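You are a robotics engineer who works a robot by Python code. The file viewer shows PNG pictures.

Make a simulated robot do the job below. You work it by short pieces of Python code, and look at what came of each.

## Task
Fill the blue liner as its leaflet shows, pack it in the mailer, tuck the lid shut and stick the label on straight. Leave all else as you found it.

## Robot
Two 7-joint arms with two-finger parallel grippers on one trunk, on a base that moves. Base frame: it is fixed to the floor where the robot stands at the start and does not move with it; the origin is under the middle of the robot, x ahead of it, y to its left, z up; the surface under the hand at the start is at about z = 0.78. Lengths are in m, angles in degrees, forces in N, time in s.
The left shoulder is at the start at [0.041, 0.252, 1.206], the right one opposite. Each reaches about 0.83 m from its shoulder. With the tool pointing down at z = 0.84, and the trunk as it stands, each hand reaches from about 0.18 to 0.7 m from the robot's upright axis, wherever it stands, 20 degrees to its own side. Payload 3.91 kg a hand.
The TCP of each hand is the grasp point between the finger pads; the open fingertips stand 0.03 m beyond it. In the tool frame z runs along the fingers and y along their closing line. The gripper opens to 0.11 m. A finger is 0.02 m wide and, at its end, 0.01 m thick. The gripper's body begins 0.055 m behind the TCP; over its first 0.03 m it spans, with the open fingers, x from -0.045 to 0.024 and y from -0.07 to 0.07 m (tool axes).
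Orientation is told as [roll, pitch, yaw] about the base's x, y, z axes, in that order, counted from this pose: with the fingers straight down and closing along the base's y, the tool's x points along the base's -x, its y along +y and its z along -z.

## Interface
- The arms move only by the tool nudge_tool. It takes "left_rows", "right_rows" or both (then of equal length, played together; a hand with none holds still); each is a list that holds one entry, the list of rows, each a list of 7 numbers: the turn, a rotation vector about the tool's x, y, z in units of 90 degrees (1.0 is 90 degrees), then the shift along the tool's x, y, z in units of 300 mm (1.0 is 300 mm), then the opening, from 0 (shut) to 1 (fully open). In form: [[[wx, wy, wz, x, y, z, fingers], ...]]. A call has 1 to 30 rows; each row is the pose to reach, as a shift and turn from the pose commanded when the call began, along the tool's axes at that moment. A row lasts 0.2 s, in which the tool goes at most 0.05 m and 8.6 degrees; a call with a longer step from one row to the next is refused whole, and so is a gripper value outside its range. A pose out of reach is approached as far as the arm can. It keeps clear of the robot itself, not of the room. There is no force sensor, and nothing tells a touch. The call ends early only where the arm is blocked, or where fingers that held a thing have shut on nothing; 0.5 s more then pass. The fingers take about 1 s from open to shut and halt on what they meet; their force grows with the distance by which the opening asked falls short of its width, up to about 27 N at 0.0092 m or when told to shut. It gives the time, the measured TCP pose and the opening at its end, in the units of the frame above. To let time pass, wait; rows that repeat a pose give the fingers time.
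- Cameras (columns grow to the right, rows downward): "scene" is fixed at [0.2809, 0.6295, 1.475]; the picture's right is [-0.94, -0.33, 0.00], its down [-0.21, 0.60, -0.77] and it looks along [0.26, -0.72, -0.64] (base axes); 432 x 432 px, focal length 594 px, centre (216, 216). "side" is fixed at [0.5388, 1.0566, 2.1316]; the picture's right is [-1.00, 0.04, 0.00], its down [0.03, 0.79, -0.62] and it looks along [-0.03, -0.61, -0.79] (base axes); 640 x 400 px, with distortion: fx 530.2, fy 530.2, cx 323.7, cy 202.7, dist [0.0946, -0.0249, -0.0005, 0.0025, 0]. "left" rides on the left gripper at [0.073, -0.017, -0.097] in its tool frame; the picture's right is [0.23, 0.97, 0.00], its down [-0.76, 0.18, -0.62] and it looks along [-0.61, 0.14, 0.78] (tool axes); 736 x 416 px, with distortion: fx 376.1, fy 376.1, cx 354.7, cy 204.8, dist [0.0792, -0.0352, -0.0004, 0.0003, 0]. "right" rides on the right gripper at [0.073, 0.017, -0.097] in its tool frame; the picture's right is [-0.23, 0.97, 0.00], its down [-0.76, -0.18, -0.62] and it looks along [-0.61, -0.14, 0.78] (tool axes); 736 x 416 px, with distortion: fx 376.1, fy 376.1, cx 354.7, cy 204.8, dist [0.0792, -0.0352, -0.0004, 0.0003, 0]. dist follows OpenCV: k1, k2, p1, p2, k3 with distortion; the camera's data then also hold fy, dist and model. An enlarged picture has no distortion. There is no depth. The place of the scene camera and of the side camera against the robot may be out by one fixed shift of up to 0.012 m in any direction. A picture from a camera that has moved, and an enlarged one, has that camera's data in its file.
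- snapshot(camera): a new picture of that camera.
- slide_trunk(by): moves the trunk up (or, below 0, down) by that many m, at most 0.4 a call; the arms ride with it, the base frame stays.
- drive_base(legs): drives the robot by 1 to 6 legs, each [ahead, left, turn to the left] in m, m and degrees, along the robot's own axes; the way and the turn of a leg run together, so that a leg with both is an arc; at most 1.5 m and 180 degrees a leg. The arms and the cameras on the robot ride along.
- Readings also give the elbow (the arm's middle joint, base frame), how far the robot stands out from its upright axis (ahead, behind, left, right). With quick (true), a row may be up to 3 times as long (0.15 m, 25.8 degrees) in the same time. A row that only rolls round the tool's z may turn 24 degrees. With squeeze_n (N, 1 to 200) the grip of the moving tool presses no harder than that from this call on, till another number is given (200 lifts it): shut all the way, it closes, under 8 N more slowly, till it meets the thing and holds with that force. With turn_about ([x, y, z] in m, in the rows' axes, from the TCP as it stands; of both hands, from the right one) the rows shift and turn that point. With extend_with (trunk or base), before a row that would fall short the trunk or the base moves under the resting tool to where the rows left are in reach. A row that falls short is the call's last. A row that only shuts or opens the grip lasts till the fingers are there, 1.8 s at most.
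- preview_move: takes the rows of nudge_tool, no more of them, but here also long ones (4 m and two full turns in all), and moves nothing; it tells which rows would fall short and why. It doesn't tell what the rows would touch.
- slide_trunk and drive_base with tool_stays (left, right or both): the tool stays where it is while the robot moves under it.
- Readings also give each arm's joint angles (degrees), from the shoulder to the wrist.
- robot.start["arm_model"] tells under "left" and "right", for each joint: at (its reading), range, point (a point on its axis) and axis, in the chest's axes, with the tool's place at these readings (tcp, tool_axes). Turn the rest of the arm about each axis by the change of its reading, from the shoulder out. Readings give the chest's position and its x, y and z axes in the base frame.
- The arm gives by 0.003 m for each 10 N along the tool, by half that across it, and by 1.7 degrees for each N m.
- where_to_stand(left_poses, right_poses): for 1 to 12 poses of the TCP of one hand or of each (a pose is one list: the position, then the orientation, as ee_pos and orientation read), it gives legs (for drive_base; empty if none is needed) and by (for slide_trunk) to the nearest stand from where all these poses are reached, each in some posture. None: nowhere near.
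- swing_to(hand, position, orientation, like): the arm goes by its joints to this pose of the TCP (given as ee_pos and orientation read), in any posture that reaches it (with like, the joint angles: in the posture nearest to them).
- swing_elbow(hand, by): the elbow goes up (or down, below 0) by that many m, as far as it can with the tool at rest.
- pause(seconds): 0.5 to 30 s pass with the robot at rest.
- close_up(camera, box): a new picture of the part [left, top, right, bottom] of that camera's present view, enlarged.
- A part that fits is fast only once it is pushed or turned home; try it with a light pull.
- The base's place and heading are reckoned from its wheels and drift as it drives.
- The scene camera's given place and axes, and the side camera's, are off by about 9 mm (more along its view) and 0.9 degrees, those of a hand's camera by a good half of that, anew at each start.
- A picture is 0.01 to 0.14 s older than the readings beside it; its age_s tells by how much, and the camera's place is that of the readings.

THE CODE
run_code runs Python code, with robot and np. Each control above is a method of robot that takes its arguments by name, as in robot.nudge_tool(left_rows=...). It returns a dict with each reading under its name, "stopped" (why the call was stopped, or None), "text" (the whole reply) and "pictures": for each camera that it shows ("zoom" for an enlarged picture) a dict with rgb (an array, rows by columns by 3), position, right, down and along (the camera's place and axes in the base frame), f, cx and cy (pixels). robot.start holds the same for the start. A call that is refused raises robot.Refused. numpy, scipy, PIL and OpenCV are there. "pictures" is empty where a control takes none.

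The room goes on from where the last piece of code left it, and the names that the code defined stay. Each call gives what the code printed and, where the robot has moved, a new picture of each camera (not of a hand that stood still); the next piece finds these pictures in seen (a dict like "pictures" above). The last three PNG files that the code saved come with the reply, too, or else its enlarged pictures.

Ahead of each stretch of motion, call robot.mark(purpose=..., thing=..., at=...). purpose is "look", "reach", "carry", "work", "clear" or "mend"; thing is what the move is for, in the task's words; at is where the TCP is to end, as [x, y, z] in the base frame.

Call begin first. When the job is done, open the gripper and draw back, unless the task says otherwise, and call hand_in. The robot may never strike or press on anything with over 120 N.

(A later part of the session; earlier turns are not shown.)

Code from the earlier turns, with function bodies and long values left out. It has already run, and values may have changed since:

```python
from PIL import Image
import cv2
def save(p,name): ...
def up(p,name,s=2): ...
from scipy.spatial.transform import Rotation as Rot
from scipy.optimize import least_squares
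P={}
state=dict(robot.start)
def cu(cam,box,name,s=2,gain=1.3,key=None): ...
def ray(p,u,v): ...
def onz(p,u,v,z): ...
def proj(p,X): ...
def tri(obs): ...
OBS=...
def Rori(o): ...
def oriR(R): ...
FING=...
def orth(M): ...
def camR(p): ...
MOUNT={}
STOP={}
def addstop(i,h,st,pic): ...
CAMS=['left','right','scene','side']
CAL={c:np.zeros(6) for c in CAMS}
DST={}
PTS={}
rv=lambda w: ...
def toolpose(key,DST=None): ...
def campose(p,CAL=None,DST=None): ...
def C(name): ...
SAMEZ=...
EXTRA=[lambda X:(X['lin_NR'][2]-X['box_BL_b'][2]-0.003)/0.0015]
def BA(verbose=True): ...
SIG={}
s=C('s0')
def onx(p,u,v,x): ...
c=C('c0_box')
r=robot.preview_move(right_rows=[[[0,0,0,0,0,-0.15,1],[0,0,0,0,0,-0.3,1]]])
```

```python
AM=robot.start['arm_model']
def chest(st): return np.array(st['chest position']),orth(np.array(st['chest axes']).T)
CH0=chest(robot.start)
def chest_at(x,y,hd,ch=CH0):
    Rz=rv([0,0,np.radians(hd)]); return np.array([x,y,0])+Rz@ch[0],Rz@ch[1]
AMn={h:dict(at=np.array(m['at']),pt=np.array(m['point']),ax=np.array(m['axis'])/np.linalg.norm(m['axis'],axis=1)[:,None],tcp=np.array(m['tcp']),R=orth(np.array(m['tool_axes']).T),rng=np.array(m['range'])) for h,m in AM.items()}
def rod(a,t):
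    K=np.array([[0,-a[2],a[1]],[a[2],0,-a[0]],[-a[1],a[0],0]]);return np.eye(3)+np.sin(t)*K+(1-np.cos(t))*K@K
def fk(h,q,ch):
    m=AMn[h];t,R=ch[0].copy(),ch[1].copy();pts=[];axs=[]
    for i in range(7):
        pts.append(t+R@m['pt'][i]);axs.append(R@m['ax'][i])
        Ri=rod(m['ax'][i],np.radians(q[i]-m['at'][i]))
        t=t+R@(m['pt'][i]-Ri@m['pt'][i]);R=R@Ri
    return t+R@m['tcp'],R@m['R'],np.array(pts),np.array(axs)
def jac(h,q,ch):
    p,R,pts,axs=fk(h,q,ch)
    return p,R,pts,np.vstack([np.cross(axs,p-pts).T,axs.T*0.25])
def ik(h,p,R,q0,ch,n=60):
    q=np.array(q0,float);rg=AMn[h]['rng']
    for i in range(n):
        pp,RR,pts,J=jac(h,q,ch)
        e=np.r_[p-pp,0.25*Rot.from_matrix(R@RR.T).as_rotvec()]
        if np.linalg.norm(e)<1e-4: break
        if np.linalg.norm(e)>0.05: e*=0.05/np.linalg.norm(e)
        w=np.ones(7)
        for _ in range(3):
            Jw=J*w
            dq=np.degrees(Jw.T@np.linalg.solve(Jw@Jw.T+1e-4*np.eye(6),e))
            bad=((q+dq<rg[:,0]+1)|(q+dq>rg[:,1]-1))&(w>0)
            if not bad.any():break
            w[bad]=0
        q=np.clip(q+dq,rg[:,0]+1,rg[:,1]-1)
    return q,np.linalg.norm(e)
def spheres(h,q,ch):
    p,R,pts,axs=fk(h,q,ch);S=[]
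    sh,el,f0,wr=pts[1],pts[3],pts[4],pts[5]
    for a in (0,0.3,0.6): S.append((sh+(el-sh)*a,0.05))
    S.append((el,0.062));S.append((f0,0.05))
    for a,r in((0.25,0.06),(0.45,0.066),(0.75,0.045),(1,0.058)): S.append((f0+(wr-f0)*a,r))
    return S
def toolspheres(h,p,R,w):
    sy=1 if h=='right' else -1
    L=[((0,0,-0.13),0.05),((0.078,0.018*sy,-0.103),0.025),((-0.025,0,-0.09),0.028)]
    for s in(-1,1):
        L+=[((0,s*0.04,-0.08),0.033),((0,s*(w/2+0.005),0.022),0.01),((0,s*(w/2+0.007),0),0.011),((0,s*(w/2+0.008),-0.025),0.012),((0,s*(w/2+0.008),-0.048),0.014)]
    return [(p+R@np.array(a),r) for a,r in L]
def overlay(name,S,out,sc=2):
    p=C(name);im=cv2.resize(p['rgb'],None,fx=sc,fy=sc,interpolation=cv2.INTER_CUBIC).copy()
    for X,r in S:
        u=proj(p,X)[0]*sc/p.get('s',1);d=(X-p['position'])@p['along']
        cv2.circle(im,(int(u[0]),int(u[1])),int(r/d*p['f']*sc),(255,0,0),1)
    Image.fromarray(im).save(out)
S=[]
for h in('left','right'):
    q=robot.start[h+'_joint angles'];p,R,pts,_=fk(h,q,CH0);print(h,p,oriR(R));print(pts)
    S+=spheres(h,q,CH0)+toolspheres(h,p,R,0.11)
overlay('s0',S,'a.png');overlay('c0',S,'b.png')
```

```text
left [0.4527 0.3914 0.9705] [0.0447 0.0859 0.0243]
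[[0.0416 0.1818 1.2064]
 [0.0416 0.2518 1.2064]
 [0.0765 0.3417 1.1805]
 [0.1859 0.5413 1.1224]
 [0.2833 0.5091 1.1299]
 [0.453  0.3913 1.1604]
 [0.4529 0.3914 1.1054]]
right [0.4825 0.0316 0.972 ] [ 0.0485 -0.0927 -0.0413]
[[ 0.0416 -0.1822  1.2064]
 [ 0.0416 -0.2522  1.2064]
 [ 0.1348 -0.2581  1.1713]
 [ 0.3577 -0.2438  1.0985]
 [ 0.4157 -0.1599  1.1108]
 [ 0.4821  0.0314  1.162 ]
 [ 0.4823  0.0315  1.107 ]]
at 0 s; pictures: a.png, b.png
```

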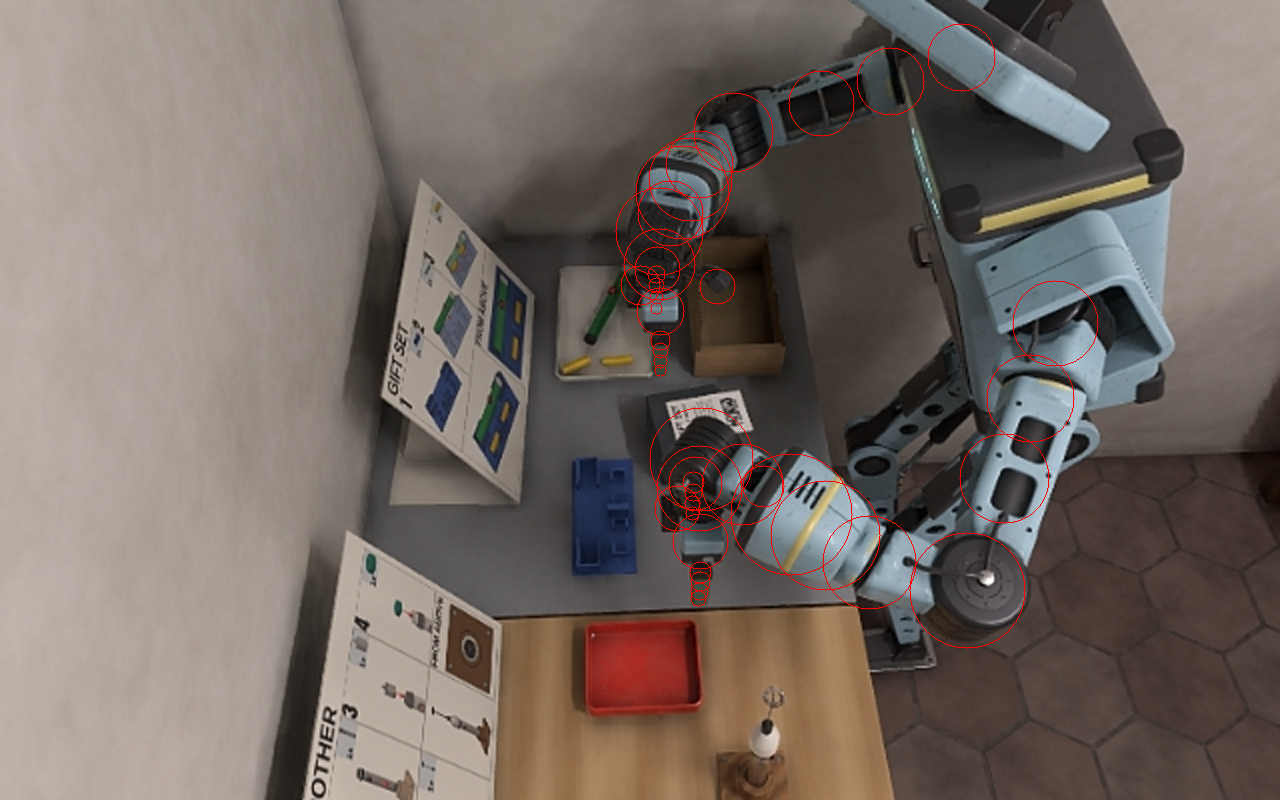

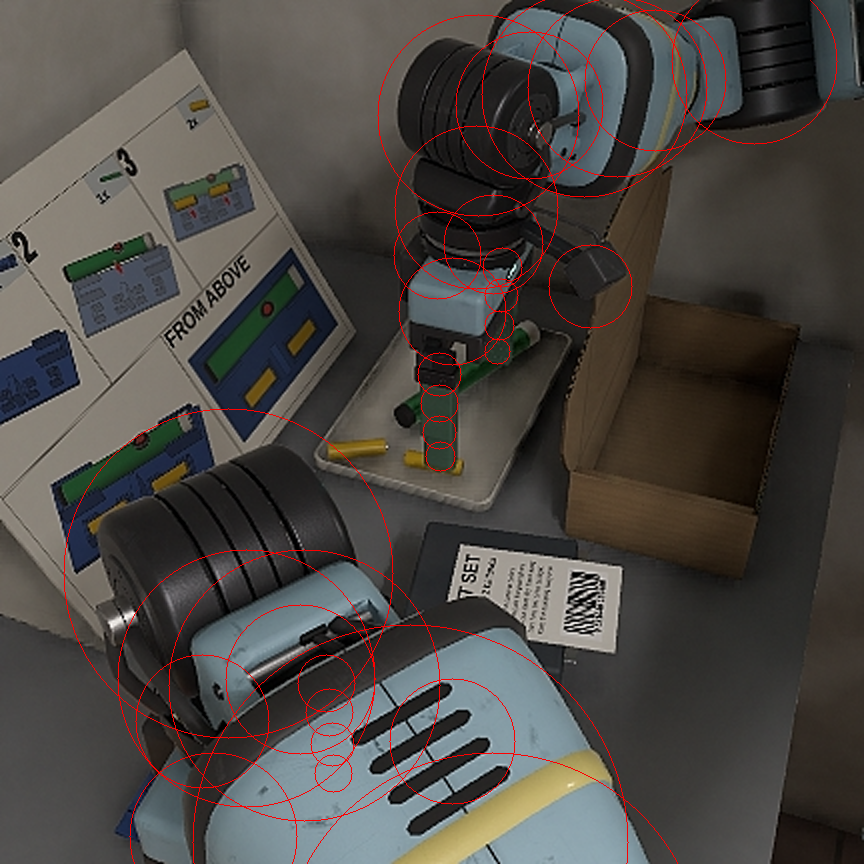

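```python
def spheres(h,q,ch):
    p,R,pts,axs=fk(h,q,ch);S=[]
    sh,el,f0,wr=pts[1],pts[3],pts[4],pts[5]
    for a in (0.3,0.6): S.append((sh+(el-sh)*a,0.047))
    S.append((el,0.058));S.append((f0,0.045))
    for a,r in((0.25,0.058),(0.5,0.064),(0.75,0.04),(1,0.05)): S.append((f0+(wr-f0)*a,r))
    return S
BOX={'lid':([0.416,-0.275,0.85],[0.421,-0.04,1.047]),'wings':([0.416,-0.332,0.85],[0.421,0.016,0.972]),
'box':([0.279,-0.284,0.77],[0.42,-0.031,0.85]),'disp':([0.345,0.05,0.77],[0.505,0.185,0.857]),
'table':([0.217,-0.365,0.72],[0.92,1.2,0.778]),'wall':([-2,-1,0],[2,-0.372,2]),'whisk':([0.33,0.53,0.77],[0.46,0.66,1.0])}
def bd(X,lo,hi):
    d=np.maximum(np.array(lo)-X,X-np.array(hi));return np.linalg.norm(np.maximum(d,0),axis=-1)+np.minimum(d.max(-1),0)
def clear(S,ch=None,skip=()):
    X=np.array([s[0] for s in S]);r=np.array([s[1] for s in S]);o={}
    for k,(lo,hi) in BOX.items():
        if k not in skip:o[k]=(bd(X,lo,hi)-r).min()
    n=np.array([-0.886,0,0.463]);o['leaf']=((X-[0.688,0,0.778])@n-r).min()
    if ch is not None:
        Xc=(X-ch[0])@ch[1];o['torso']=(bd(Xc,[-0.16,-0.15,-0.4],[0.125,0.15,0.2])-r).min()
    return o
def allS(h,q,ch,w=0.11):
    p,R,_,_=fk(h,q,ch);return spheres(h,q,ch)+toolspheres(h,p,R,w)
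def fmt(o): return ' '.join('%s %.3f'%(k,v) for k,v in o.items() if v<0.06)
q0=np.array(robot.start['right_joint angles']);print(fmt(clear(allS('right',q0,CH0),CH0)))
def score(q,rep=False):
    m=1
    for a in np.linspace(0.04,1,16):
        o=clear(allS('right',q0+(q-q0)*a,CH0),CH0)
        if rep:print(round(a,2),fk('right',q0+(q-q0)*a,CH0)[0],fk('right',q0+(q-q0)*a,CH0)[2][3],fmt(o))
        m=min(m,min(o.values())+max(0,0.03-0.12*a))
    for hd in(-10,-20,-30):
        ch=chest_at(0,0,hd);o=clear(allS('right',q,ch),ch);m=min(m,min(o.values()))
        if rep:print(hd,fk('right',q,ch)[0],fmt(o))
    return m
rng=np.random.default_rng(0);rg=AMn['right']['rng'];res=[]
import time;t0=time.time()
while time.time()-t0<20:
    q=np.array([rng.uniform(-30,100),rng.uniform(-15,30),rng.uniform(-90,0),rng.uniform(90,135),rng.uniform(-150,-40),rng.uniform(0,105),-109+rng.uniform(-40,40)])
    ch=chest_at(0,0,-30)
    if min(clear(allS('right',q,ch),ch).values())<0.015: continue
    res.append((score(q),q))
res.sort(key=lambda t:-t[0]);print(len(res))
for s_,q in res[:10]:
    p,R,pts,_=fk('right',q,CH0);print(round(s_,3),q.round(0),p,R[:,2],pts[3])
```

```text
lid 0.019 wings 0.050 torso 0.052
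1373
0.021 [  88.  -15.  -78.  101. -101.   89. -142.] [0.219  0.1989 1.0239] [-0.227   0.2961 -0.9278] [ 0.3389 -0.1401  1.103 ]
0.021 [  94.  -15.  -81.  100. -120.  103. -106.] [0.312  0.1728 1.0195] [ 0.2631  0.1201 -0.9573] [ 0.3465 -0.1383  1.1307]
0.02 [  85.  -14.  -78.  105. -142.   28.  -99.] [0.2263 0.3227 1.1891] [-0.1287  0.9912 -0.0312] [ 0.3342 -0.1428  1.0877]
0.018 [  63.  -14.  -34.  127. -129.   84. -148.] [0.3238 0.1347 1.2518] [ 0.1021  0.9782 -0.1807] [ 0.2811 -0.1529  0.9956]
0.018 [ 63. -14. -17. 129. -96.  29. -91.] [ 0.323  -0.0352  1.4603] [-0.0624  0.5176  0.8533] [ 0.2849 -0.1638  0.9951]
0.018 [ 79. -13. -53.  91. -43.  50. -90.] [0.2655 0.2213 1.3017] [-0.6608  0.6693  0.3395] [ 0.3266 -0.1524  1.0632]
0.017 [  62.  -14.  -35.  128. -148.   98. -120.] [0.374  0.1078 1.213 ] [ 0.4081  0.8337 -0.3721] [ 0.2789 -0.153   0.993 ]
0.017 [  77.  -14.  -45.   92. -143.   69.  -86.] [0.4851 0.2225 1.1793] [ 0.3986  0.8218 -0.4071] [ 0.3224 -0.1514  1.0559]
0.017 [  74.  -15.  -26.  117. -104.    0.  -70.] [ 0.3564 -0.0109  1.5222] [0.0202 0.27   0.9626] [ 0.3189 -0.1555  1.047 ]
0.017 [  74.  -14.  -42.  101. -121.    5. -114.] [0.4081 0.166  1.4168] [0.1307 0.6604 0.7395] [ 0.3173 -0.1535  1.0455]
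at 0 s; pictures: none, as the robot has not moved
```

```python
CH1=chest_at(0,0,-30)
def segmin(h,qa,qb,ch,a0=0.0,n=10,bonus=False,w=0.11,rep=False,skip=()):
    m=1
    for a in np.linspace(a0,1,n):
        q=qa+(qb-qa)*a;o=clear(allS(h,q,ch,w),ch,skip)
        if rep:
            p,R,pts,_=fk(h,q,ch);print(round(a,2),p,R[:,2],'el',pts[3],fmt(o))
        m=min(m,min(o.values())+(max(0,0.025-0.08*a) if bonus else 0))
    return m
def sc2(q2):
    m=min(min(clear(allS('right',q2,chest_at(0,0,hd)),chest_at(0,0,hd)).values()) for hd in(0,-15,-30))
    p,R,pts,_=fk('right',q2,CH1)
    return min(m,0.04)-0.3*max(0,p[0]-0.19)-0.3*max(0,p[1]+0.22)-0.02*max(0,R[2,2]+0.6)
q2=np.array([10,0,-25,130,-90,100,-100.]);b=sc2(q2)
for i in range(2500):
    q=np.clip(q2+rng.normal(size=7)*rng.choice([1,4,10]),rg[:,0]+8,rg[:,1]-8);s_=sc2(q)
    if s_>b:b,q2=s_,q
print(b,q2.round(0))
for hd in(0,-15,-30):
    ch=chest_at(0,0,hd);p,R,pts,_=fk('right',q2,ch);print(p,oriR(R),pts[3],pts[5],fmt(clear(allS('right',q2,ch),ch)))
def sc1(q1): return min(segmin('right',q0,q1,CH0,0.05,bonus=True),segmin('right',q1,q2,CH0),0.04)-0.00005*(np.linalg.norm(q1-q0)+np.linalg.norm(q2-q1))
q1=np.array([88,0,-50,120,-110,100,-105.]);b=sc1(q1)
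for i in range(700):
    q=np.clip(q1+rng.normal(size=7)*rng.choice([1,4,10]),rg[:,0]+8,rg[:,1]-8);s_=sc1(q)
    if s_>b:b,q1=s_,q
print(b,q1.round(0));segmin('right',q0,q1,CH0,rep=True);segmin('right',q1,q2,CH0,rep=True)
```

```text
0.02134653016389519 [   9.    5.  -20.  136. -135.  107. -106.]
[ 0.2447 -0.0485  0.8839] [ 34.4009  25.9929 -24.6379] [ 0.0116 -0.2731  0.8742] [ 0.2624 -0.1746  1.0248] box 0.050 table 0.050 wall 0.041 torso 0.048
[ 0.2238 -0.1101  0.8839] [ 34.4009  25.9929 -39.6379] [-0.0595 -0.2668  0.8742] [ 0.2082 -0.2366  1.0248] box 0.039 table 0.058 wall 0.047 torso 0.048
[ 0.1877 -0.1643  0.8839] [ 34.4009  25.9929 -54.6379] [-0.1265 -0.2423  0.8742] [ 0.1399 -0.2824  1.0248] box 0.051 wall 0.038 torso 0.048
0.019303834310996734 [  95.  -11.  -59.  109. -113.  104. -103.]
0.0 [0.4825 0.0316 0.972 ] [ 0.0016  0.0008 -1.    ] el [ 0.3577 -0.2438  1.0985] lid 0.019 wings 0.050 torso 0.052
0.11 [0.4685 0.0542 0.9938] [ 0.0318  0.0487 -0.9983] el [ 0.359  -0.2346  1.1035] lid 0.022 wings 0.042 torso 0.050
0.22 [0.4528 0.075  1.0155] [ 0.0589  0.0976 -0.9935] el [ 0.36   -0.2255  1.1087] lid 0.025 wings 0.033 torso 0.047
0.33 [0.4354 0.0937 1.0372] [ 0.0829  0.1473 -0.9856] el [ 0.3607 -0.2163  1.1139] lid 0.029 wings 0.040 torso 0.044
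0.44 [0.4167 0.1104 1.0585] [ 0.1035  0.1975 -0.9748] el [ 0.361  -0.2073  1.1192] lid 0.033 wings 0.060 torso 0.042
0.56 [0.3966 0.125  1.0793] [ 0.1207  0.2478 -0.9613] el [ 0.361  -0.1982  1.1245] lid 0.037 torso 0.039
0.67 [0.3754 0.1374 1.0995] [ 0.1342  0.298  -0.9451] el [ 0.3607 -0.1892  1.1299] lid 0.042 torso 0.036
0.78 [0.3532 0.1477 1.1189] [ 0.144   0.3477 -0.9265] el [ 0.3601 -0.1803  1.1353] lid 0.047 torso 0.033
0.89 [0.3302 0.1559 1.1375] [ 0.1501  0.3967 -0.9056] el [ 0.3591 -0.1714  1.1408] lid 0.052 torso 0.031
1.0 [0.3066 0.1619 1.1551] [ 0.1524  0.4445 -0.8827] el [ 0.3579 -0.1626  1.1462] lid 0.057 torso 0.028
0.0 [0.3066 0.1619 1.1551] [ 0.1524  0.4445 -0.8827] el [ 0.3579 -0.1626  1.1462] lid 0.057 torso 0.028
0.11 [0.3119 0.1493 1.1377] [ 0.0676  0.5155 -0.8542] el [ 0.3468 -0.1742  1.0949] lid 0.026 torso 0.032
0.22 [0.3178 0.1339 1.1165] [ 0.0025  0.5779 -0.8161] el [ 0.327  -0.186   1.0457] lid 0.031 wings 0.058 torso 0.035
0.33 [0.3227 0.1155 1.0909] [-0.0423  0.6302 -0.7753] el [ 0.2988 -0.198   1.0001] lid 0.048 torso 0.039
0.44 [0.3248 0.0943 1.0609] [-0.0686  0.6709 -0.7384] el [ 0.2631 -0.2102  0.9597] lid 0.049 box 0.053 torso 0.042
0.56 [0.3225 0.0703 1.0271] [-0.0802  0.6986 -0.711 ] el [ 0.2206 -0.2226  0.9258] lid 0.050 box 0.038 torso 0.046
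0.67 [0.3141 0.0438 0.9907] [-0.0823  0.7124 -0.697 ] el [ 0.1728 -0.2351  0.8995] lid 0.044 box 0.059 torso 0.049
0.78 [0.2987 0.0149 0.9534] [-0.0811  0.7114 -0.6981] el [ 0.1209 -0.2477  0.8818] lid 0.057 box 0.043 torso 0.052
0.89 [ 0.2755 -0.0159  0.917 ] [-0.0828  0.6954 -0.7138] el [ 0.0666 -0.2604  0.8733] box 0.026 wall 0.054 torso 0.055
1.0 [ 0.2447 -0.0485  0.8839] [-0.0932  0.6643 -0.7416] el [ 0.0116 -0.2731  0.8742] box 0.050 table 0.050 wall 0.041 torso 0.048
at 0 s; pictures: none, as the robot has not moved
```

```python
q1=np.array([95,-3,-59,116,-110,102,-105.]);q2=np.array([7,5,-21,134,-118,104,-105.])
print(segmin('right',q0,q1,CH0,rep=True,n=7),segmin('right',q1,q2,CH0,rep=True,n=14))
for hd in(0,-15,-30):
    ch=chest_at(0,0,hd);p,R,pts,_=fk('right',q2,ch);print(p,oriR(R),pts[3],pts[5],fmt(clear(allS('right',q2,ch),ch)))
def interp(a,b,t):
    return a[0]+(b[0]-a[0])*t, rv(Rot.from_matrix(b[1]@a[1].T).as_rotvec()*t)@a[1]
def pose(x,y,z,r=0,p=0,yaw=0): return np.array([x,y,z],float),Rori([r,p,yaw])
def sim(h,q,ch,poses,w=0.05,n=10,skip=(),every=False):
    cur=fk(h,q,ch)[:2]
    for b in poses:
        m={}
        for t in np.linspace(0,1,n+1)[1:]:
            p,R=interp(cur,b,t);q,e=ik(h,p,R,q,ch)
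            for k,v in clear(allS(h,q,ch,w),ch,skip).items(): m[k]=min(m.get(k,1),v)
        print(b[0],q.round(0),'e%.3f'%e,'el',fk(h,q,ch)[2][3].round(3),fmt(m));cur=b
    return q
ql=np.array(robot.start['left_joint angles'])
sim('left',ql,CH1,[pose(0.575,-0.1,0.93,0,0,-90),pose(0.565,-0.17,0.815,0,0,-110),pose(0.57,-0.15,0.92,0,0,-105),pose(0.595,0.24,0.92,0,0,-90),pose(0.595,0.24,0.815,0,0,-90),pose(0.595,0.24,0.92,0,0,-90),pose(0.56,-0.06,0.92,0,0,0),pose(0.545,-0.064,0.815,0,0,0),pose(0.61,-0.056,0.815,0,0,25),pose(0.55,0.225,0.82,0,0,0),pose(0.55,0.225,0.95,0,0,0),pose(0.32,0.15,0.95,0,0,0),pose(0.325,-0.157,0.93,0,0,0),pose(0.325,-0.157,0.82,0,0,0)],skip=('table',))
```

```text
0.0 [0.4825 0.0316 0.972 ] [ 0.0016  0.0008 -1.    ] el [ 0.3577 -0.2438  1.0985] lid 0.019 wings 0.050 torso 0.052
0.17 [0.462  0.0577 1.0051] [ 0.0468  0.0789 -0.9958] el [ 0.36   -0.2379  1.1059] lid 0.023 wings 0.038 torso 0.051
0.33 [0.4379 0.0795 1.0377] [ 0.0855  0.1577 -0.9838] el [ 0.3619 -0.2321  1.1133] lid 0.028 wings 0.037 torso 0.049
0.5 [0.4109 0.0966 1.0692] [ 0.1171  0.2362 -0.9646] el [ 0.3636 -0.2263  1.1208] lid 0.033 torso 0.047
0.67 [0.3813 0.109  1.099 ] [ 0.1414  0.3131 -0.9391] el [ 0.365  -0.2205  1.1283] lid 0.038 torso 0.045
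0.83 [0.3497 0.1168 1.1264] [ 0.1582  0.3877 -0.9081] el [ 0.3661 -0.2148  1.1359] lid 0.044 torso 0.044
1.0 [0.3167 0.12   1.1509] [ 0.1675  0.4589 -0.8726] el [ 0.3669 -0.2091  1.1435] lid 0.050 torso 0.040
0.0 [0.3167 0.12   1.1509] [ 0.1675  0.4589 -0.8726] el [ 0.3669 -0.2091  1.1435] lid 0.050 torso 0.040
0.08 [0.3139 0.1149 1.1366] [ 0.0878  0.5032 -0.8597] el [ 0.3581 -0.2135  1.1066] lid 0.025 torso 0.043
0.15 [0.3113 0.1088 1.1218] [ 0.0151  0.5454 -0.838 ] el [ 0.3451 -0.2179  1.0709] lid 0.017 torso 0.045
0.23 [0.3087 0.1018 1.1062] [-0.0494  0.5851 -0.8095] el [ 0.328  -0.2224  1.0368] lid 0.030 wings 0.051 torso 0.046
0.31 [0.3058 0.0938 1.0896] [-0.1052  0.6221 -0.7758] el [ 0.307  -0.227   1.0049] lid 0.044 wings 0.056 torso 0.047
0.38 [0.3022 0.0849 1.072 ] [-0.1521  0.6562 -0.7391] el [ 0.2824 -0.2316  0.9756] lid 0.046 torso 0.049
0.46 [0.2975 0.0751 1.0533] [-0.19    0.6873 -0.7011] el [ 0.2545 -0.2363  0.9493] lid 0.051 box 0.044 torso 0.050
0.54 [0.2913 0.0645 1.0336] [-0.2197  0.715  -0.6637] el [ 0.2236 -0.2411  0.9264] lid 0.052 box 0.036 torso 0.052
0.62 [0.2833 0.0531 1.0132] [-0.2418  0.7394 -0.6284] el [ 0.1902 -0.2459  0.9071] box 0.048 torso 0.053
0.69 [0.2731 0.0408 0.9922] [-0.2574  0.7601 -0.5967] el [ 0.1547 -0.2507  0.892 ] torso 0.055
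0.77 [0.2604 0.0279 0.9709] [-0.268   0.7771 -0.5695] el [ 0.1176 -0.2556  0.881 ] lid 0.060 wall 0.058 torso 0.056
0.85 [0.2451 0.0143 0.9499] [-0.2751  0.7902 -0.5477] el [ 0.0794 -0.2606  0.8745] wall 0.053 torso 0.058
0.92 [0.2269 0.0001 0.9296] [-0.2802  0.7994 -0.5316] el [ 0.0407 -0.2655  0.8725] wall 0.048 torso 0.056
1.0 [ 0.206  -0.0147  0.9104] [-0.2849  0.8045 -0.5212] el [ 0.002  -0.2705  0.8751] wall 0.044 torso 0.041
0.01876481786521597 0.016805234149511745
[ 0.206  -0.0147  0.9104] [48.3942 38.2826 -9.3163] [ 0.002  -0.2705  0.8751] [ 0.2601 -0.1675  1.0094] wall 0.044 torso 0.041
[ 0.1951 -0.0675  0.9104] [ 48.3942  38.2826 -24.3163] [-0.0681 -0.2618  0.8751] [ 0.2079 -0.2291  1.0094] wall 0.052 torso 0.041
[ 0.171  -0.1157  0.9104] [ 48.3942  38.2826 -39.3163] [-0.1335 -0.2353  0.8751] [ 0.1415 -0.2751  1.0094] wall 0.046 torso 0.041
[ 0.575 -0.1    0.93 ] [ 83.  31. -65.  84.  67. -98. -14.] e0.000 el [0.475 0.19  1.09 ] 
[ 0.565 -0.17   0.815] [ 79.  17. -73.  61.  62. -83. -38.] e0.000 el [0.447 0.111 1.054] lid 0.040 wings 0.051
[ 0.57 -0.15  0.92] [ 86.  23. -68.  75.  66. -95. -29.] e0.000 el [0.471 0.142 1.093] lid 0.042 wings 0.056
[0.595 0.24  0.92 ] [ 66.  83. -60. 103.  82. -79. -40.] e0.000 el [0.377 0.45  1.171] disp 0.053
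[0.595 0.24  0.815] [ 58.  76. -65.  94.  76. -67. -41.] e0.000 el [0.388 0.431 1.131] disp 0.050 leaf 0.053
[0.595 0.24  0.92 ] [ 66.  83. -60. 103.  82. -79. -40.] e0.000 el [0.377 0.45  1.171] disp 0.056 leaf 0.058
[ 0.56 -0.06  0.92] [  76.   37.  -59.   93.   65. -100.   77.] e0.000 el [0.465 0.231 1.069] lid 0.036 wings 0.055 disp 0.056
[ 0.545 -0.064  0.815] [ 68.  34. -64.  87.  58. -89.  75.] e0.000 el [0.443 0.226 1.028] lid 0.021 wings 0.021 box 0.058 disp 0.059
[ 0.61  -0.056  0.815] [ 70.  31. -59.  72.  57. -88.  88.] e0.000 el [0.448 0.205 1.034] lid 0.028 wings 0.028 leaf 0.055
[0.55  0.225 0.82 ] [ 48.  78. -56. 105.  72. -68.  57.] e0.000 el [0.374 0.446 1.134] disp 0.029
[0.55  0.225 0.95 ] [ 57.  87. -48. 115.  84. -82.  57.] e0.000 el [0.362 0.465 1.188] disp 0.034
[0.32 0.15 0.95] [ 73.  77. -73. 139.  83. -88.  91.] e0.050 el [0.399 0.427 1.153] wings 0.048 disp 0.038
[ 0.325 -0.157  0.93 ] [ 109.   17. -106.  114.   84.  -75.  127.] e0.000 el [0.48  0.097 1.203] lid 0.035 wings 0.024 box 0.048 disp 0.038
[ 0.325 -0.157  0.82 ] [  99.   14. -114.  105.   72.  -67.  127.] e0.000 el [0.469 0.085 1.137] lid -0.034 wings 0.021 box -0.049
at 0 s; pictures: none, as the robot has not moved
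```

```python
NSTOP=0
def upd(r,show=True):
    global NSTOP
    state.update({k:v for k,v in r.items() if k not in('pictures',)})
    NSTOP+=1
    if show: print(r['text'])
    return r
def cu(cam,box,name,s=2,gain=1.3):
    r=robot.close_up(camera=cam,box=box)
    p=dict(r['pictures']['zoom']); p['s']=s; p['cam']=cam; p['stop']=NSTOP
    if cam in MOUNT and (NSTOP,cam) not in STOP: addstop(NSTOP,cam,state,p)
    a=np.clip(255*(p['rgb']/255.)**(1/gain),0,255).astype(np.uint8)
    up({'rgb':a},name,s);P[name[:-4]]=p
    return p
def snap(cam,name,s=2,gain=1.3):
    r=robot.snapshot(camera=cam)
    p=dict(r['pictures'][cam]); p['s']=s; p['cam']=cam; p['stop']=NSTOP
    if cam in MOUNT and (NSTOP,cam) not in STOP: addstop(NSTOP,cam,state,p)
    a=np.clip(255*(p['rgb']/255.)**(1/gain),0,255).astype(np.uint8)
    up({'rgb':a},name,s);P[name[:-4]]=p
    return p
def swingq(h,q):
    p,R,_,_=fk(h,q,chest(state))
    return upd(robot.swing_to(hand=h,position=p.tolist(),orientation=oriR(R).tolist(),like=list(map(float,q))))
robot.mark(purpose='clear',thing='mailer',at=fk('right',q2,CH0)[0].round(3).tolist())
swingq('right',q1)
snap('right','r1.png');
```

```text
t: 1.8
left_ee_pos: [0.4521, 0.39, 0.9712]
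left_orientation: [0.0, 0.1, 0.1]
left_grip_width: 0.1097
left_joint angles: [72.0, 64.2, -51.4, 105.2, 76.6, -98.5, 34.8]
left_elbow: [0.1862, 0.5407, 1.1224]
right_ee_pos: [0.3158, 0.1195, 1.1505]
right_orientation: [18.8, -22.7, 28.4]
right_grip_width: 0.1101
right_joint angles: [101.0, 0.2, -63.6, 116.0, -105.7, 95.2, -102.9]
right_elbow: [0.3717, -0.2284, 1.1739]
trunk travel left (down, up): [-0.462, 0.052]
robot x, y, heading: [-0.0006, 0.0015, 0.1]
stands out: [0.504, 0.28, 0.618, 0.317]
chest position: [0.0226, -0.0001, 1.2129]
chest axes: [[0.9478, 0.0, -0.3188], [0.0, 1.0, -0.0001], [0.3188, 0.0001, 0.9478]]
at 2 s; pictures: scene, right, side, r1.png
```

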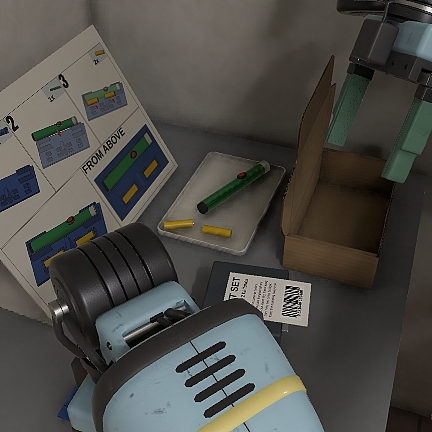

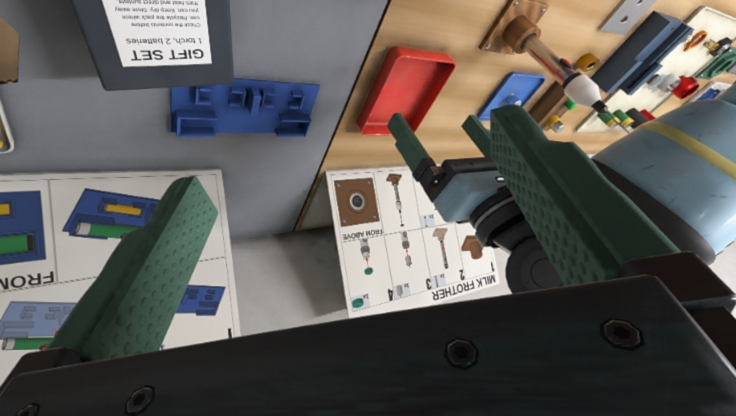

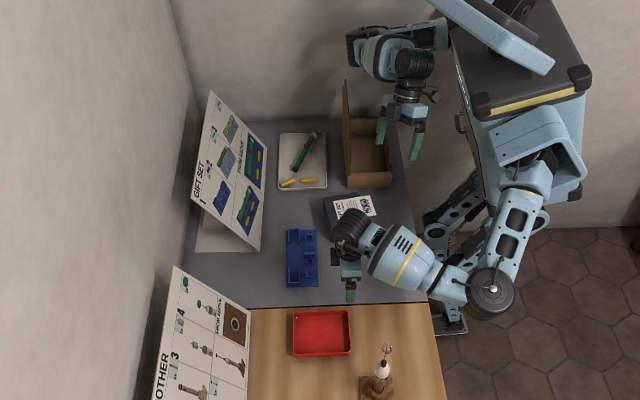

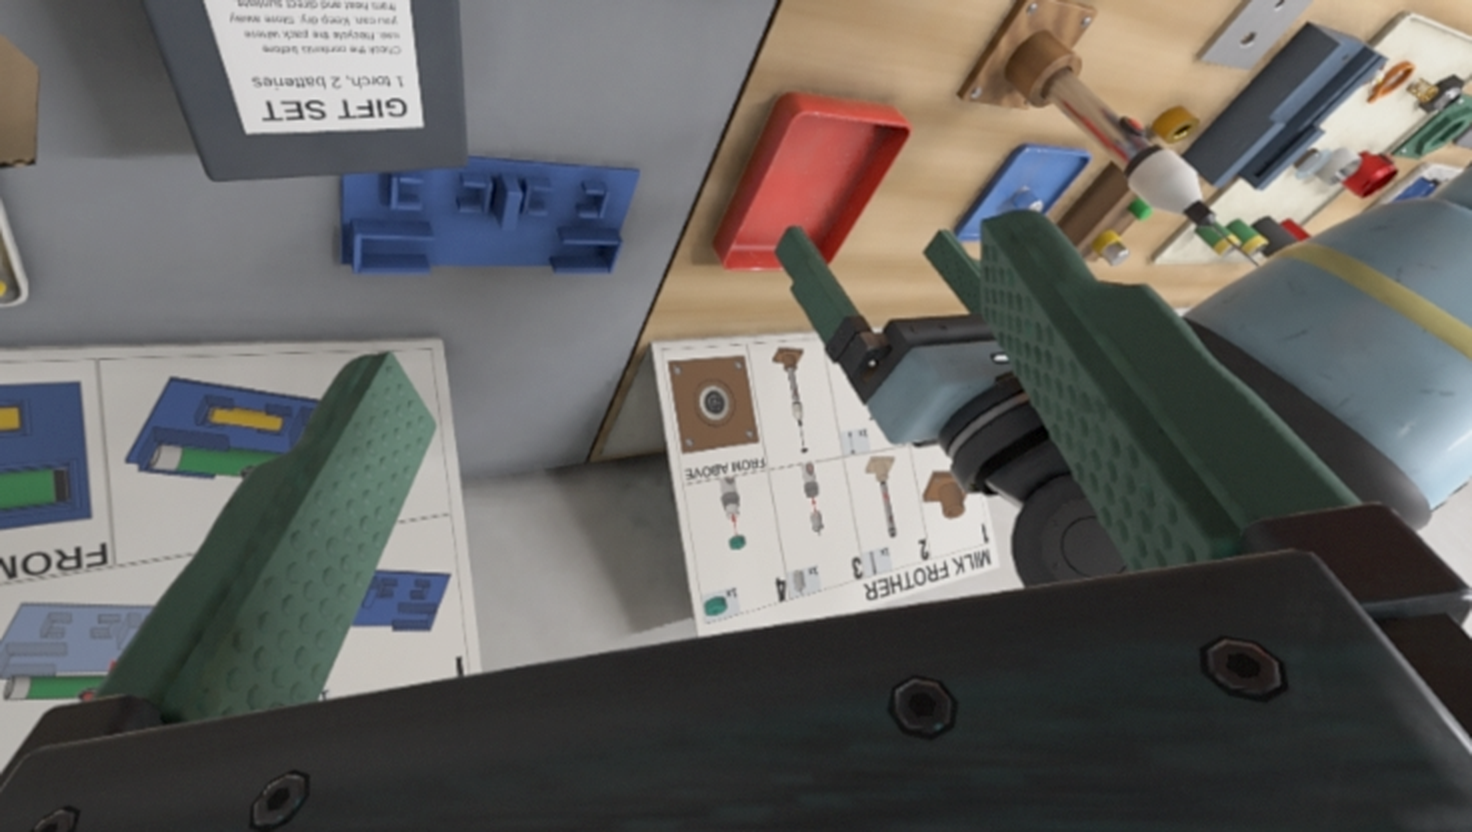

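```python
cu('right',[90,0,350,147],'r1_liner.png')
cu('scene',[150,140,295,285],'c1_tray.png',2)
cu('side',[260,125,367,195],'s1_tray.png',2)
cu('scene',[310,90,432,212],'c1_f.png',2)
cu('side',[340,105,447,172],'s1_f.png',2)
cu('right',[440,0,736,167],'r1_o.png')
im=Image.new('RGB',(864+1280,864));im.paste(Image.open('c1_tray.png'),(0,0));im.paste(Image.open('s1_tray.png'),(864,0));
for n in('r1_liner','c1_tray','s1_tray'): Image.open(n+'.png').save(n+'.png')
q1m=np.array(state['right_joint angles']);segmin('right',q1m,q2,CH0,rep=True,n=14)
```

```text
0.0 [0.3167 0.12   1.1514] [ 0.1693  0.4582 -0.8726] el [ 0.3733 -0.2265  1.1755] torso 0.040
0.08 [0.3119 0.1163 1.1381] [ 0.0877  0.5038 -0.8594] el [ 0.3673 -0.2294  1.1354] lid 0.043 torso 0.046
0.15 [0.308  0.1115 1.1246] [ 0.0134  0.5472 -0.8369] el [ 0.3565 -0.2325  1.0963] lid 0.019 torso 0.049
0.23 [0.3047 0.1054 1.1104] [-0.0524  0.5881 -0.8071] el [ 0.3409 -0.2356  1.0587] lid 0.018 wings 0.057 torso 0.050
0.31 [0.3017 0.0981 1.0952] [-0.1091  0.6263 -0.7719] el [ 0.3208 -0.2388  1.0232] lid 0.037 wings 0.050 torso 0.051
0.38 [0.2984 0.0897 1.0787] [-0.1562  0.6615 -0.7335] el [ 0.2964 -0.2421  0.9905] lid 0.046 torso 0.052
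0.46 [0.2945 0.0801 1.0607] [-0.1939  0.6933 -0.694 ] el [ 0.2682 -0.2454  0.9609] lid 0.048 box 0.053 torso 0.053
0.54 [0.2893 0.0695 1.0414] [-0.2228  0.7216 -0.6555] el [ 0.2364 -0.2488  0.9349] lid 0.050 box 0.037 torso 0.054
0.62 [0.2824 0.0578 1.0207] [-0.2437  0.7461 -0.6197] el [ 0.2016 -0.2523  0.9131] lid 0.059 box 0.042 torso 0.055
0.69 [0.2732 0.0451 0.9989] [-0.2581  0.7665 -0.5881] el [ 0.1644 -0.2559  0.8956] wall 0.058 torso 0.056
0.77 [0.2612 0.0314 0.9765] [-0.2675  0.7828 -0.5619] el [ 0.1252 -0.2594  0.8829] wall 0.055 torso 0.057
0.85 [0.2462 0.0168 0.9539] [-0.2739  0.7946 -0.5419] el [ 0.0846 -0.2631  0.8752] wall 0.051 torso 0.058
0.92 [0.2278 0.0014 0.9316] [-0.279   0.8019 -0.5284] el [ 0.0433 -0.2668  0.8725] wall 0.047 torso 0.057
1.0 [ 0.206  -0.0147  0.9104] [-0.2849  0.8045 -0.5212] el [ 0.002  -0.2705  0.8751] wall 0.044 torso 0.041
at 2 s; pictures: r1_liner.png, c1_tray.png, s1_tray.png
```

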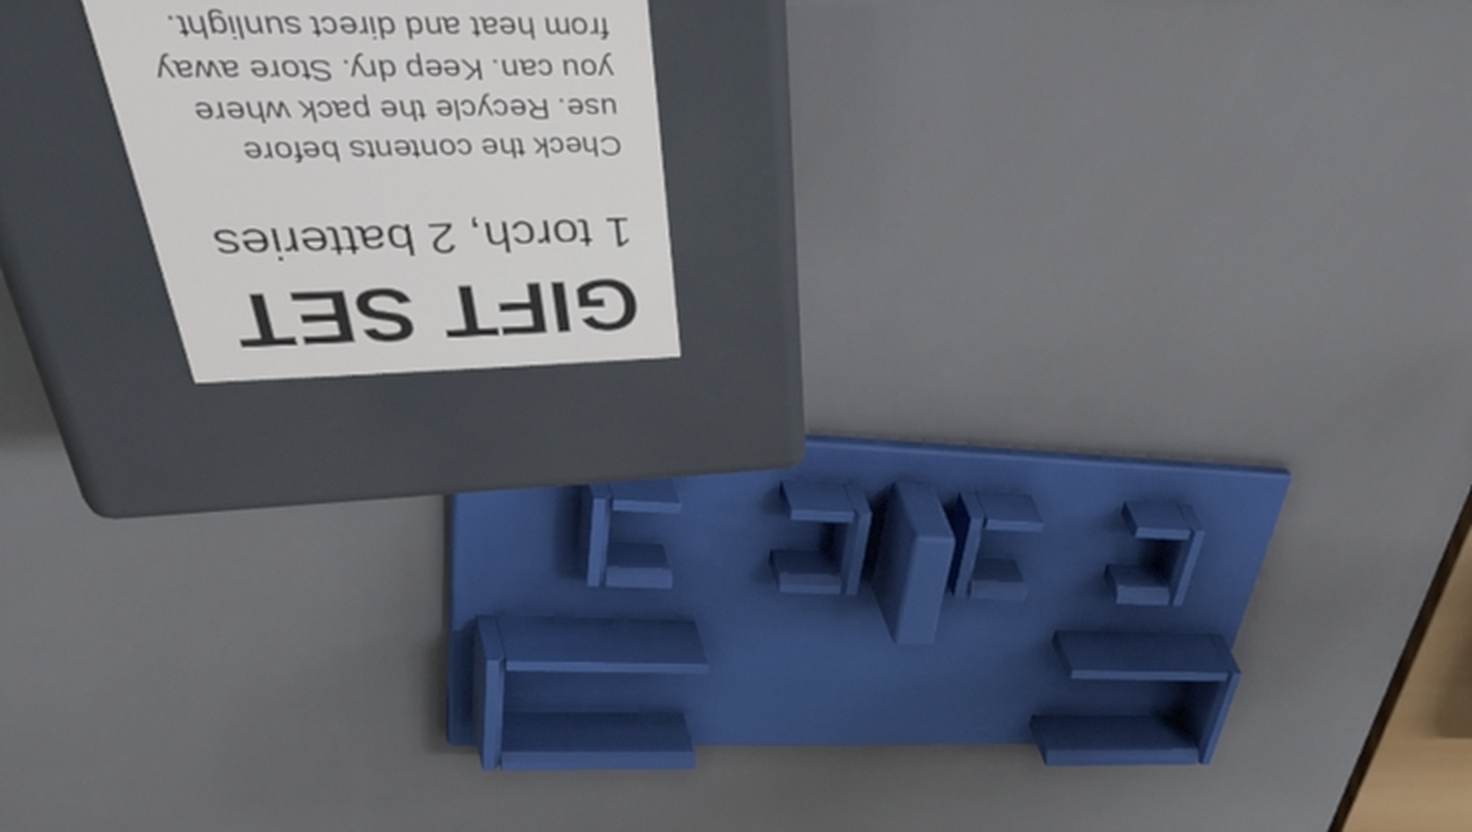

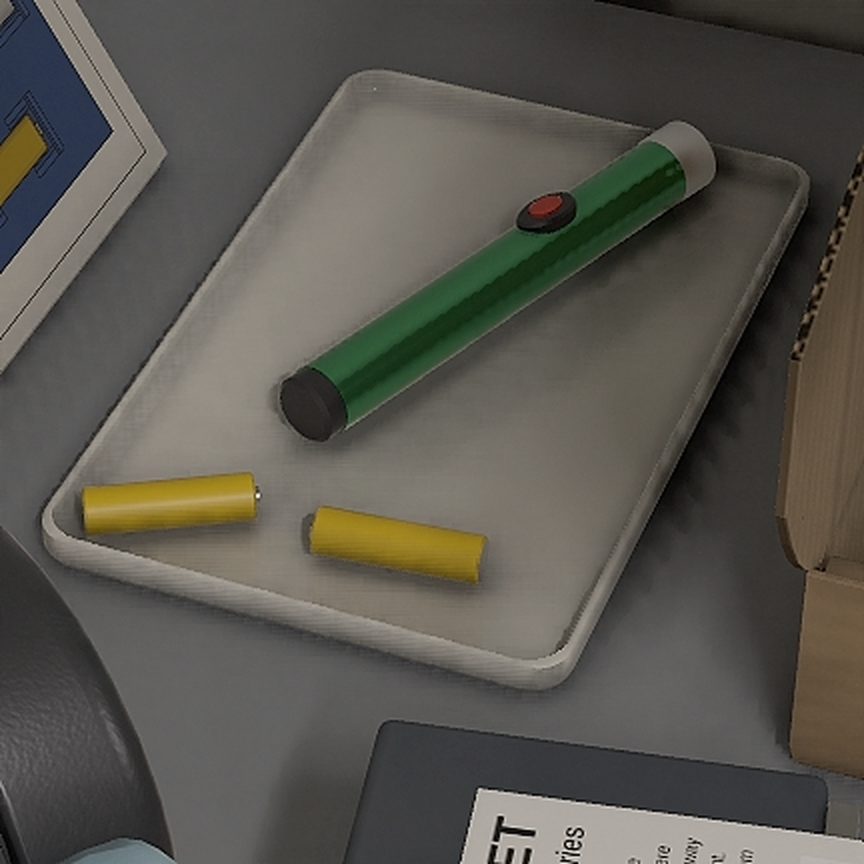

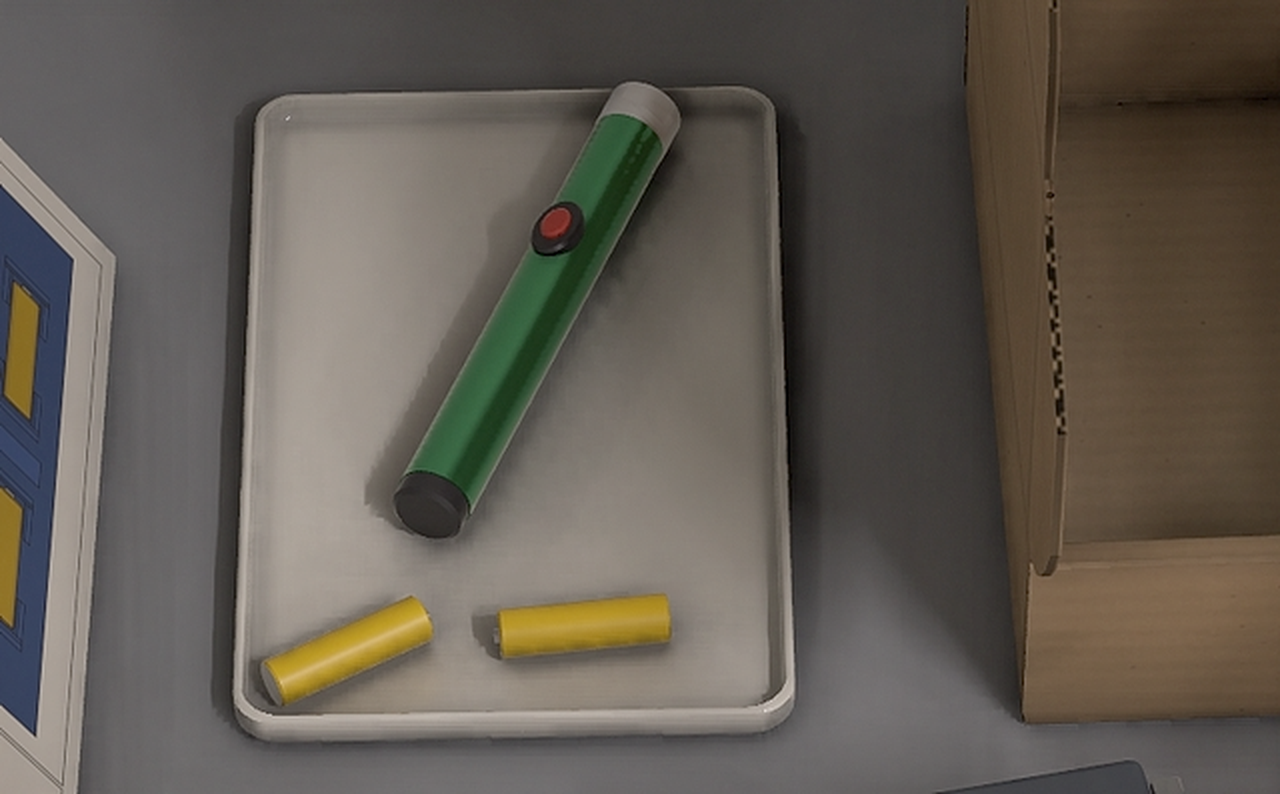

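View /workdir/runs/start0/c1_f.png

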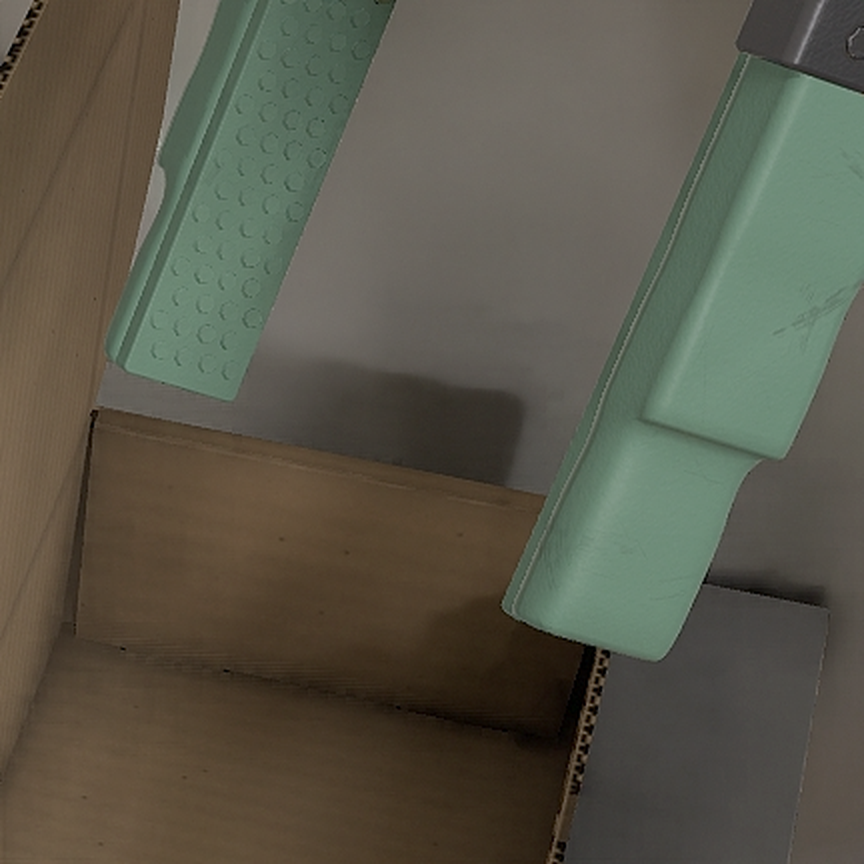

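View /workdir/runs/start0/s1_f.png

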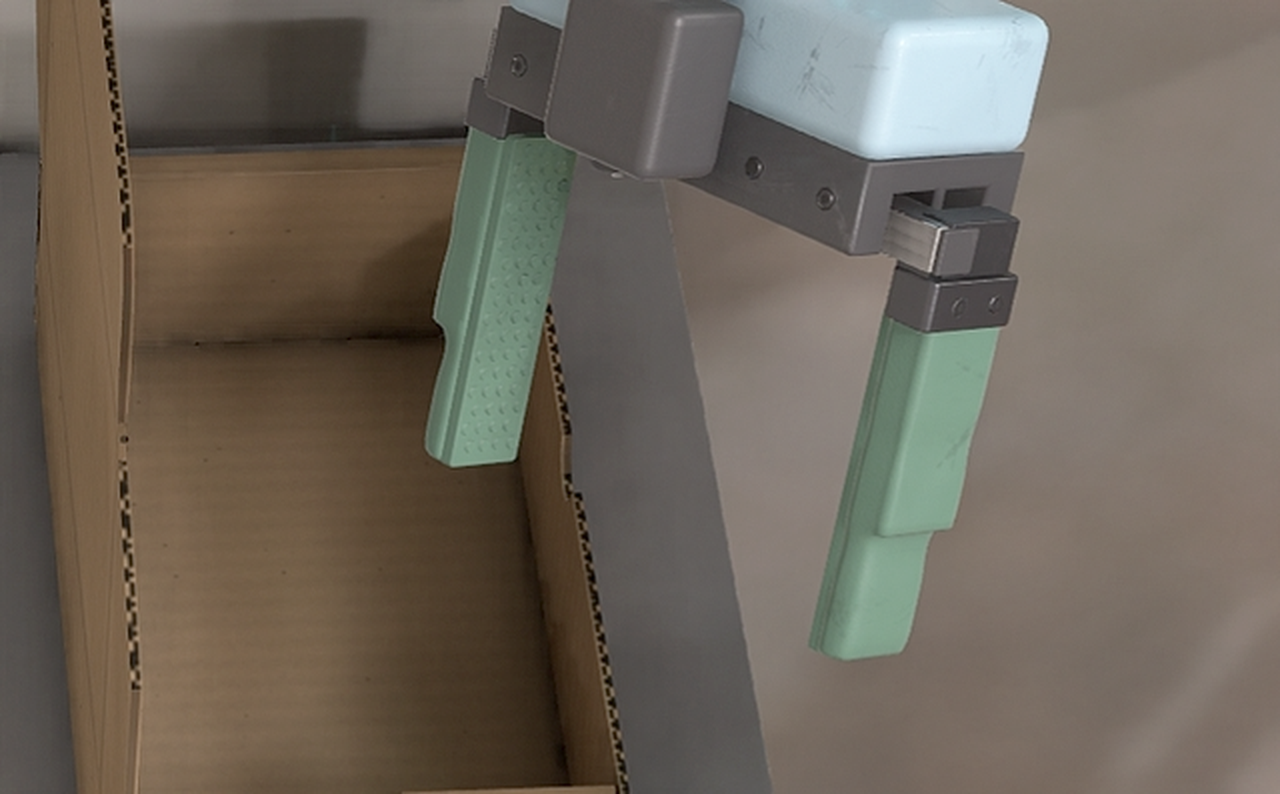

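```python
def add(n,*o): OBS.setdefault(n,[]).extend(o)
add('lin_NL',('r1_liner',1290,473));add('lin_FR',('r1_liner',449,744));add('lab_FR',('r1_liner',195,383));add('lab_T',('r1_liner',241,348))
add('p1_b',('r1_liner',587,586));add('h_NR',('r1_liner',913,540));add('h_NL',('r1_liner',954,541));add('tp_a',('r1_liner',707,661));add('p1_c',('r1_liner',871,511))
add('btn',('c1_tray',546,205))
FING+=[('c1_f',125,371,'right',(-0.01,-0.055,0.03)),('c1_f',237,403,'right',(0.01,-0.055,0.03)),('c1_f',500,609,'right',(-0.01,0.055,0.03)),
('s1_f',447,468,'right',(-0.01,-0.055,0.03)),('s1_f',517,461,'right',(0.01,-0.055,0.03)),('s1_f',808,647,'right',(-0.01,0.055,0.03))]
BA()
for q in([7,5,-21,134,-118,104,-105.],[5,5,-26,140,-122,100,-105.],[5,7,-28,139,-124,100,-105.],[5,5,-24,139,-124,100,-105.]):
    q=np.array(q);print(q,segmin('right',q1m,q,CH0,n=25))
    for hd in(0,-15,-30):
        ch=chest_at(0,0,hd);p,R,pts,_=fk('right',q,ch);print('   ',p,pts[3],pts[5],fmt(clear(allS('right',q,ch),ch)))
```

```text
lin_NR [0.526  0.1282 0.7818] [0.3 0.5]
lin_NL [0.5254 0.3233 0.7816] [0.5 0.8 1.1]
lin_FL [0.6169 0.3232 0.7818] [0.  0.1]
lin_FR [0.6172 0.1284 0.782 ] [1.1 1.6 1.2]
p1_a [0.5361 0.1538 0.7939] [1.1 1.1 1.4]
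p1_b [0.5588 0.1539 0.7943] [1.5 0.8 1.  1. ]
p1_c [0.5359 0.214  0.7936] [1.2 0.5 2.2]
p1_d [0.5363 0.1718 0.7935] [0.1 0.1]
p1_e [0.5363 0.1959 0.7935] [0.1 0.1]
h_NR [0.5338 0.2214 0.8042] [1.4 0.5 0.6 4.1]
h_NL [0.5341 0.2303 0.8038] [1.1 1.3 2.6 2.5]
tp_a [0.577  0.1806 0.7983] [0.9 0.2 1.6]
btn [ 0.5484 -0.2042  0.8084] [0.6 0.6 1.3]
tail [ 0.5871 -0.1006  0.7975] [2.8 2.6 1.3]
A_nub [ 0.5887 -0.0666  0.7919] [2.  2.4 0.5]
B_flat [ 0.5191 -0.063   0.7918] [0.8 1.1 0.3]
box_BL_b [ 0.419  -0.0294  0.7794] [0.7 0.6]
box_FL_b [ 0.2793 -0.0296  0.7795] [1.7 1.3]
box_FL_t [ 0.279  -0.0297  0.8494] [1.  0.9]
box_FR_t [ 0.2797 -0.2808  0.8494] [1.3 1. ]
box_FR_in [ 0.2858 -0.2726  0.7827] [0.1 0.1]
box_BL_t [ 0.4197 -0.0289  0.8494] [1.  0.8]
wingL_top [0.4182 0.0175 0.9564] [0.7 0.6]
wingL_root [ 0.4182 -0.0398  0.9844] [0.3 0.3]
lab_FR [0.4722 0.0778 0.8554] [0.5 0.4 0.5 0.6]
lab_NR [0.3595 0.0595 0.8553] [0.3 0.2]
lab_NL [0.3467 0.1344 0.8553] [0.6 0.5]
lab_T [0.465  0.0846 0.8553] [1.  0.8 0.3 0.6]
scr1 [0.4875 0.1032 1.0208] [0.5 0.4]
scr2 [0.4766 0.1031 1.0207] [0.3 0.2]
f r0_tray [-0.  -0.4]; f r0_tray [0.4 0.9]; f r0_liner [-0.2 -0. ]; f r0_liner [-0.2 -0.5]; f l0_liner [ 0.  -0.1]; f l0_liner [0.2 0.4]; f s0_tray [ 0.3 -0.7]; f c0_tray [-0.8 -0.8]; f l0_f2 [-0.  -0.4]; f l0_f2 [-0.1  0.2]; f s0_lf [-0.1 -0.9]; f c1_f [0.1 0.2]; f c1_f [0.1 0.2]; f c1_f [-0.5 -0.1]; f s1_f [1.2 0.1]; f s1_f [0.4 0.1]; f s1_f [-0.9  0.1]; 
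cost 31.667087486840153
left [-4.4427 -0.1219  9.0388] [ 0.0382 -0.0791 -0.0706]
right [2.0966 4.905  5.1221] [0.1706 0.2837 0.6141]
scene [ 7.2457 -1.1113 -5.6772] [-1.2936 -0.7073 -0.3486]
side [ -2.2714  -8.5787 -10.7447] [-0.5918 -0.1212  0.1639]
(0, 'left') [-0.1345 -0.1567 -0.4732] [-0.006   0.0123 -0.0235]
(0, 'right') [-0.0032  0.646   0.4711] [ 0.0452 -0.0739 -0.0548]
(1, 'right') [ 0.0823 -0.3546  0.1835] [-0.018   0.0607  0.0319]
[   7.    5.  -21.  134. -118.  104. -105.] 0.015611758690028808
    [ 0.206  -0.0147  0.9104] [ 0.002  -0.2705  0.8751] [ 0.2601 -0.1675  1.0094] wall 0.044 torso 0.041
    [ 0.1951 -0.0675  0.9104] [-0.0681 -0.2618  0.8751] [ 0.2079 -0.2291  1.0094] wall 0.052 torso 0.041
    [ 0.171  -0.1157  0.9104] [-0.1335 -0.2353  0.8751] [ 0.1415 -0.2751  1.0094] wall 0.046 torso 0.041
[   5.    5.  -26.  140. -122.  100. -105.] 0.016019287102338207
    [0.1866 0.0051 0.9356] [-0.0106 -0.2681  0.8767] [ 0.2306 -0.1531  1.0311] wall 0.046 torso 0.018
    [ 0.1816 -0.0434  0.9356] [-0.0796 -0.2562  0.8767] [ 0.1832 -0.2076  1.0311] wall 0.058 torso 0.018
    [ 0.1641 -0.0889  0.9356] [-0.1432 -0.2269  0.8767] [ 0.1232 -0.2479  1.0311] torso 0.018
[   5.    7.  -28.  139. -124.  100. -105.] 0.01593569871823807
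    [0.1799 0.0027 0.9187] [-0.0109 -0.2788  0.8774] [ 0.228  -0.1486  1.0231] wall 0.035 torso 0.020
    [ 0.1745 -0.044   0.9187] [-0.0827 -0.2665  0.8774] [ 0.1818 -0.2025  1.0231] wall 0.048 torso 0.020
    [ 0.1571 -0.0876  0.9187] [-0.1488 -0.236   0.8774] [ 0.1232 -0.2427  1.0231] torso 0.020
[   5.    5.  -24.  139. -124.  100. -105.] 0.01598441083697142
    [ 0.201  -0.0036  0.9242] [-0.0102 -0.269   0.8767] [ 0.2368 -0.1598  1.0262] wall 0.045 torso 0.024
    [ 0.1933 -0.0555  0.9242] [-0.0794 -0.2573  0.8767] [ 0.1873 -0.2157  1.0262] wall 0.057 torso 0.024
    [ 0.1723 -0.1036  0.9242] [-0.1433 -0.2279  0.8767] [ 0.1251 -0.2568  1.0262] torso 0.024
at 2 s; pictures: none, as the robot has not moved
```

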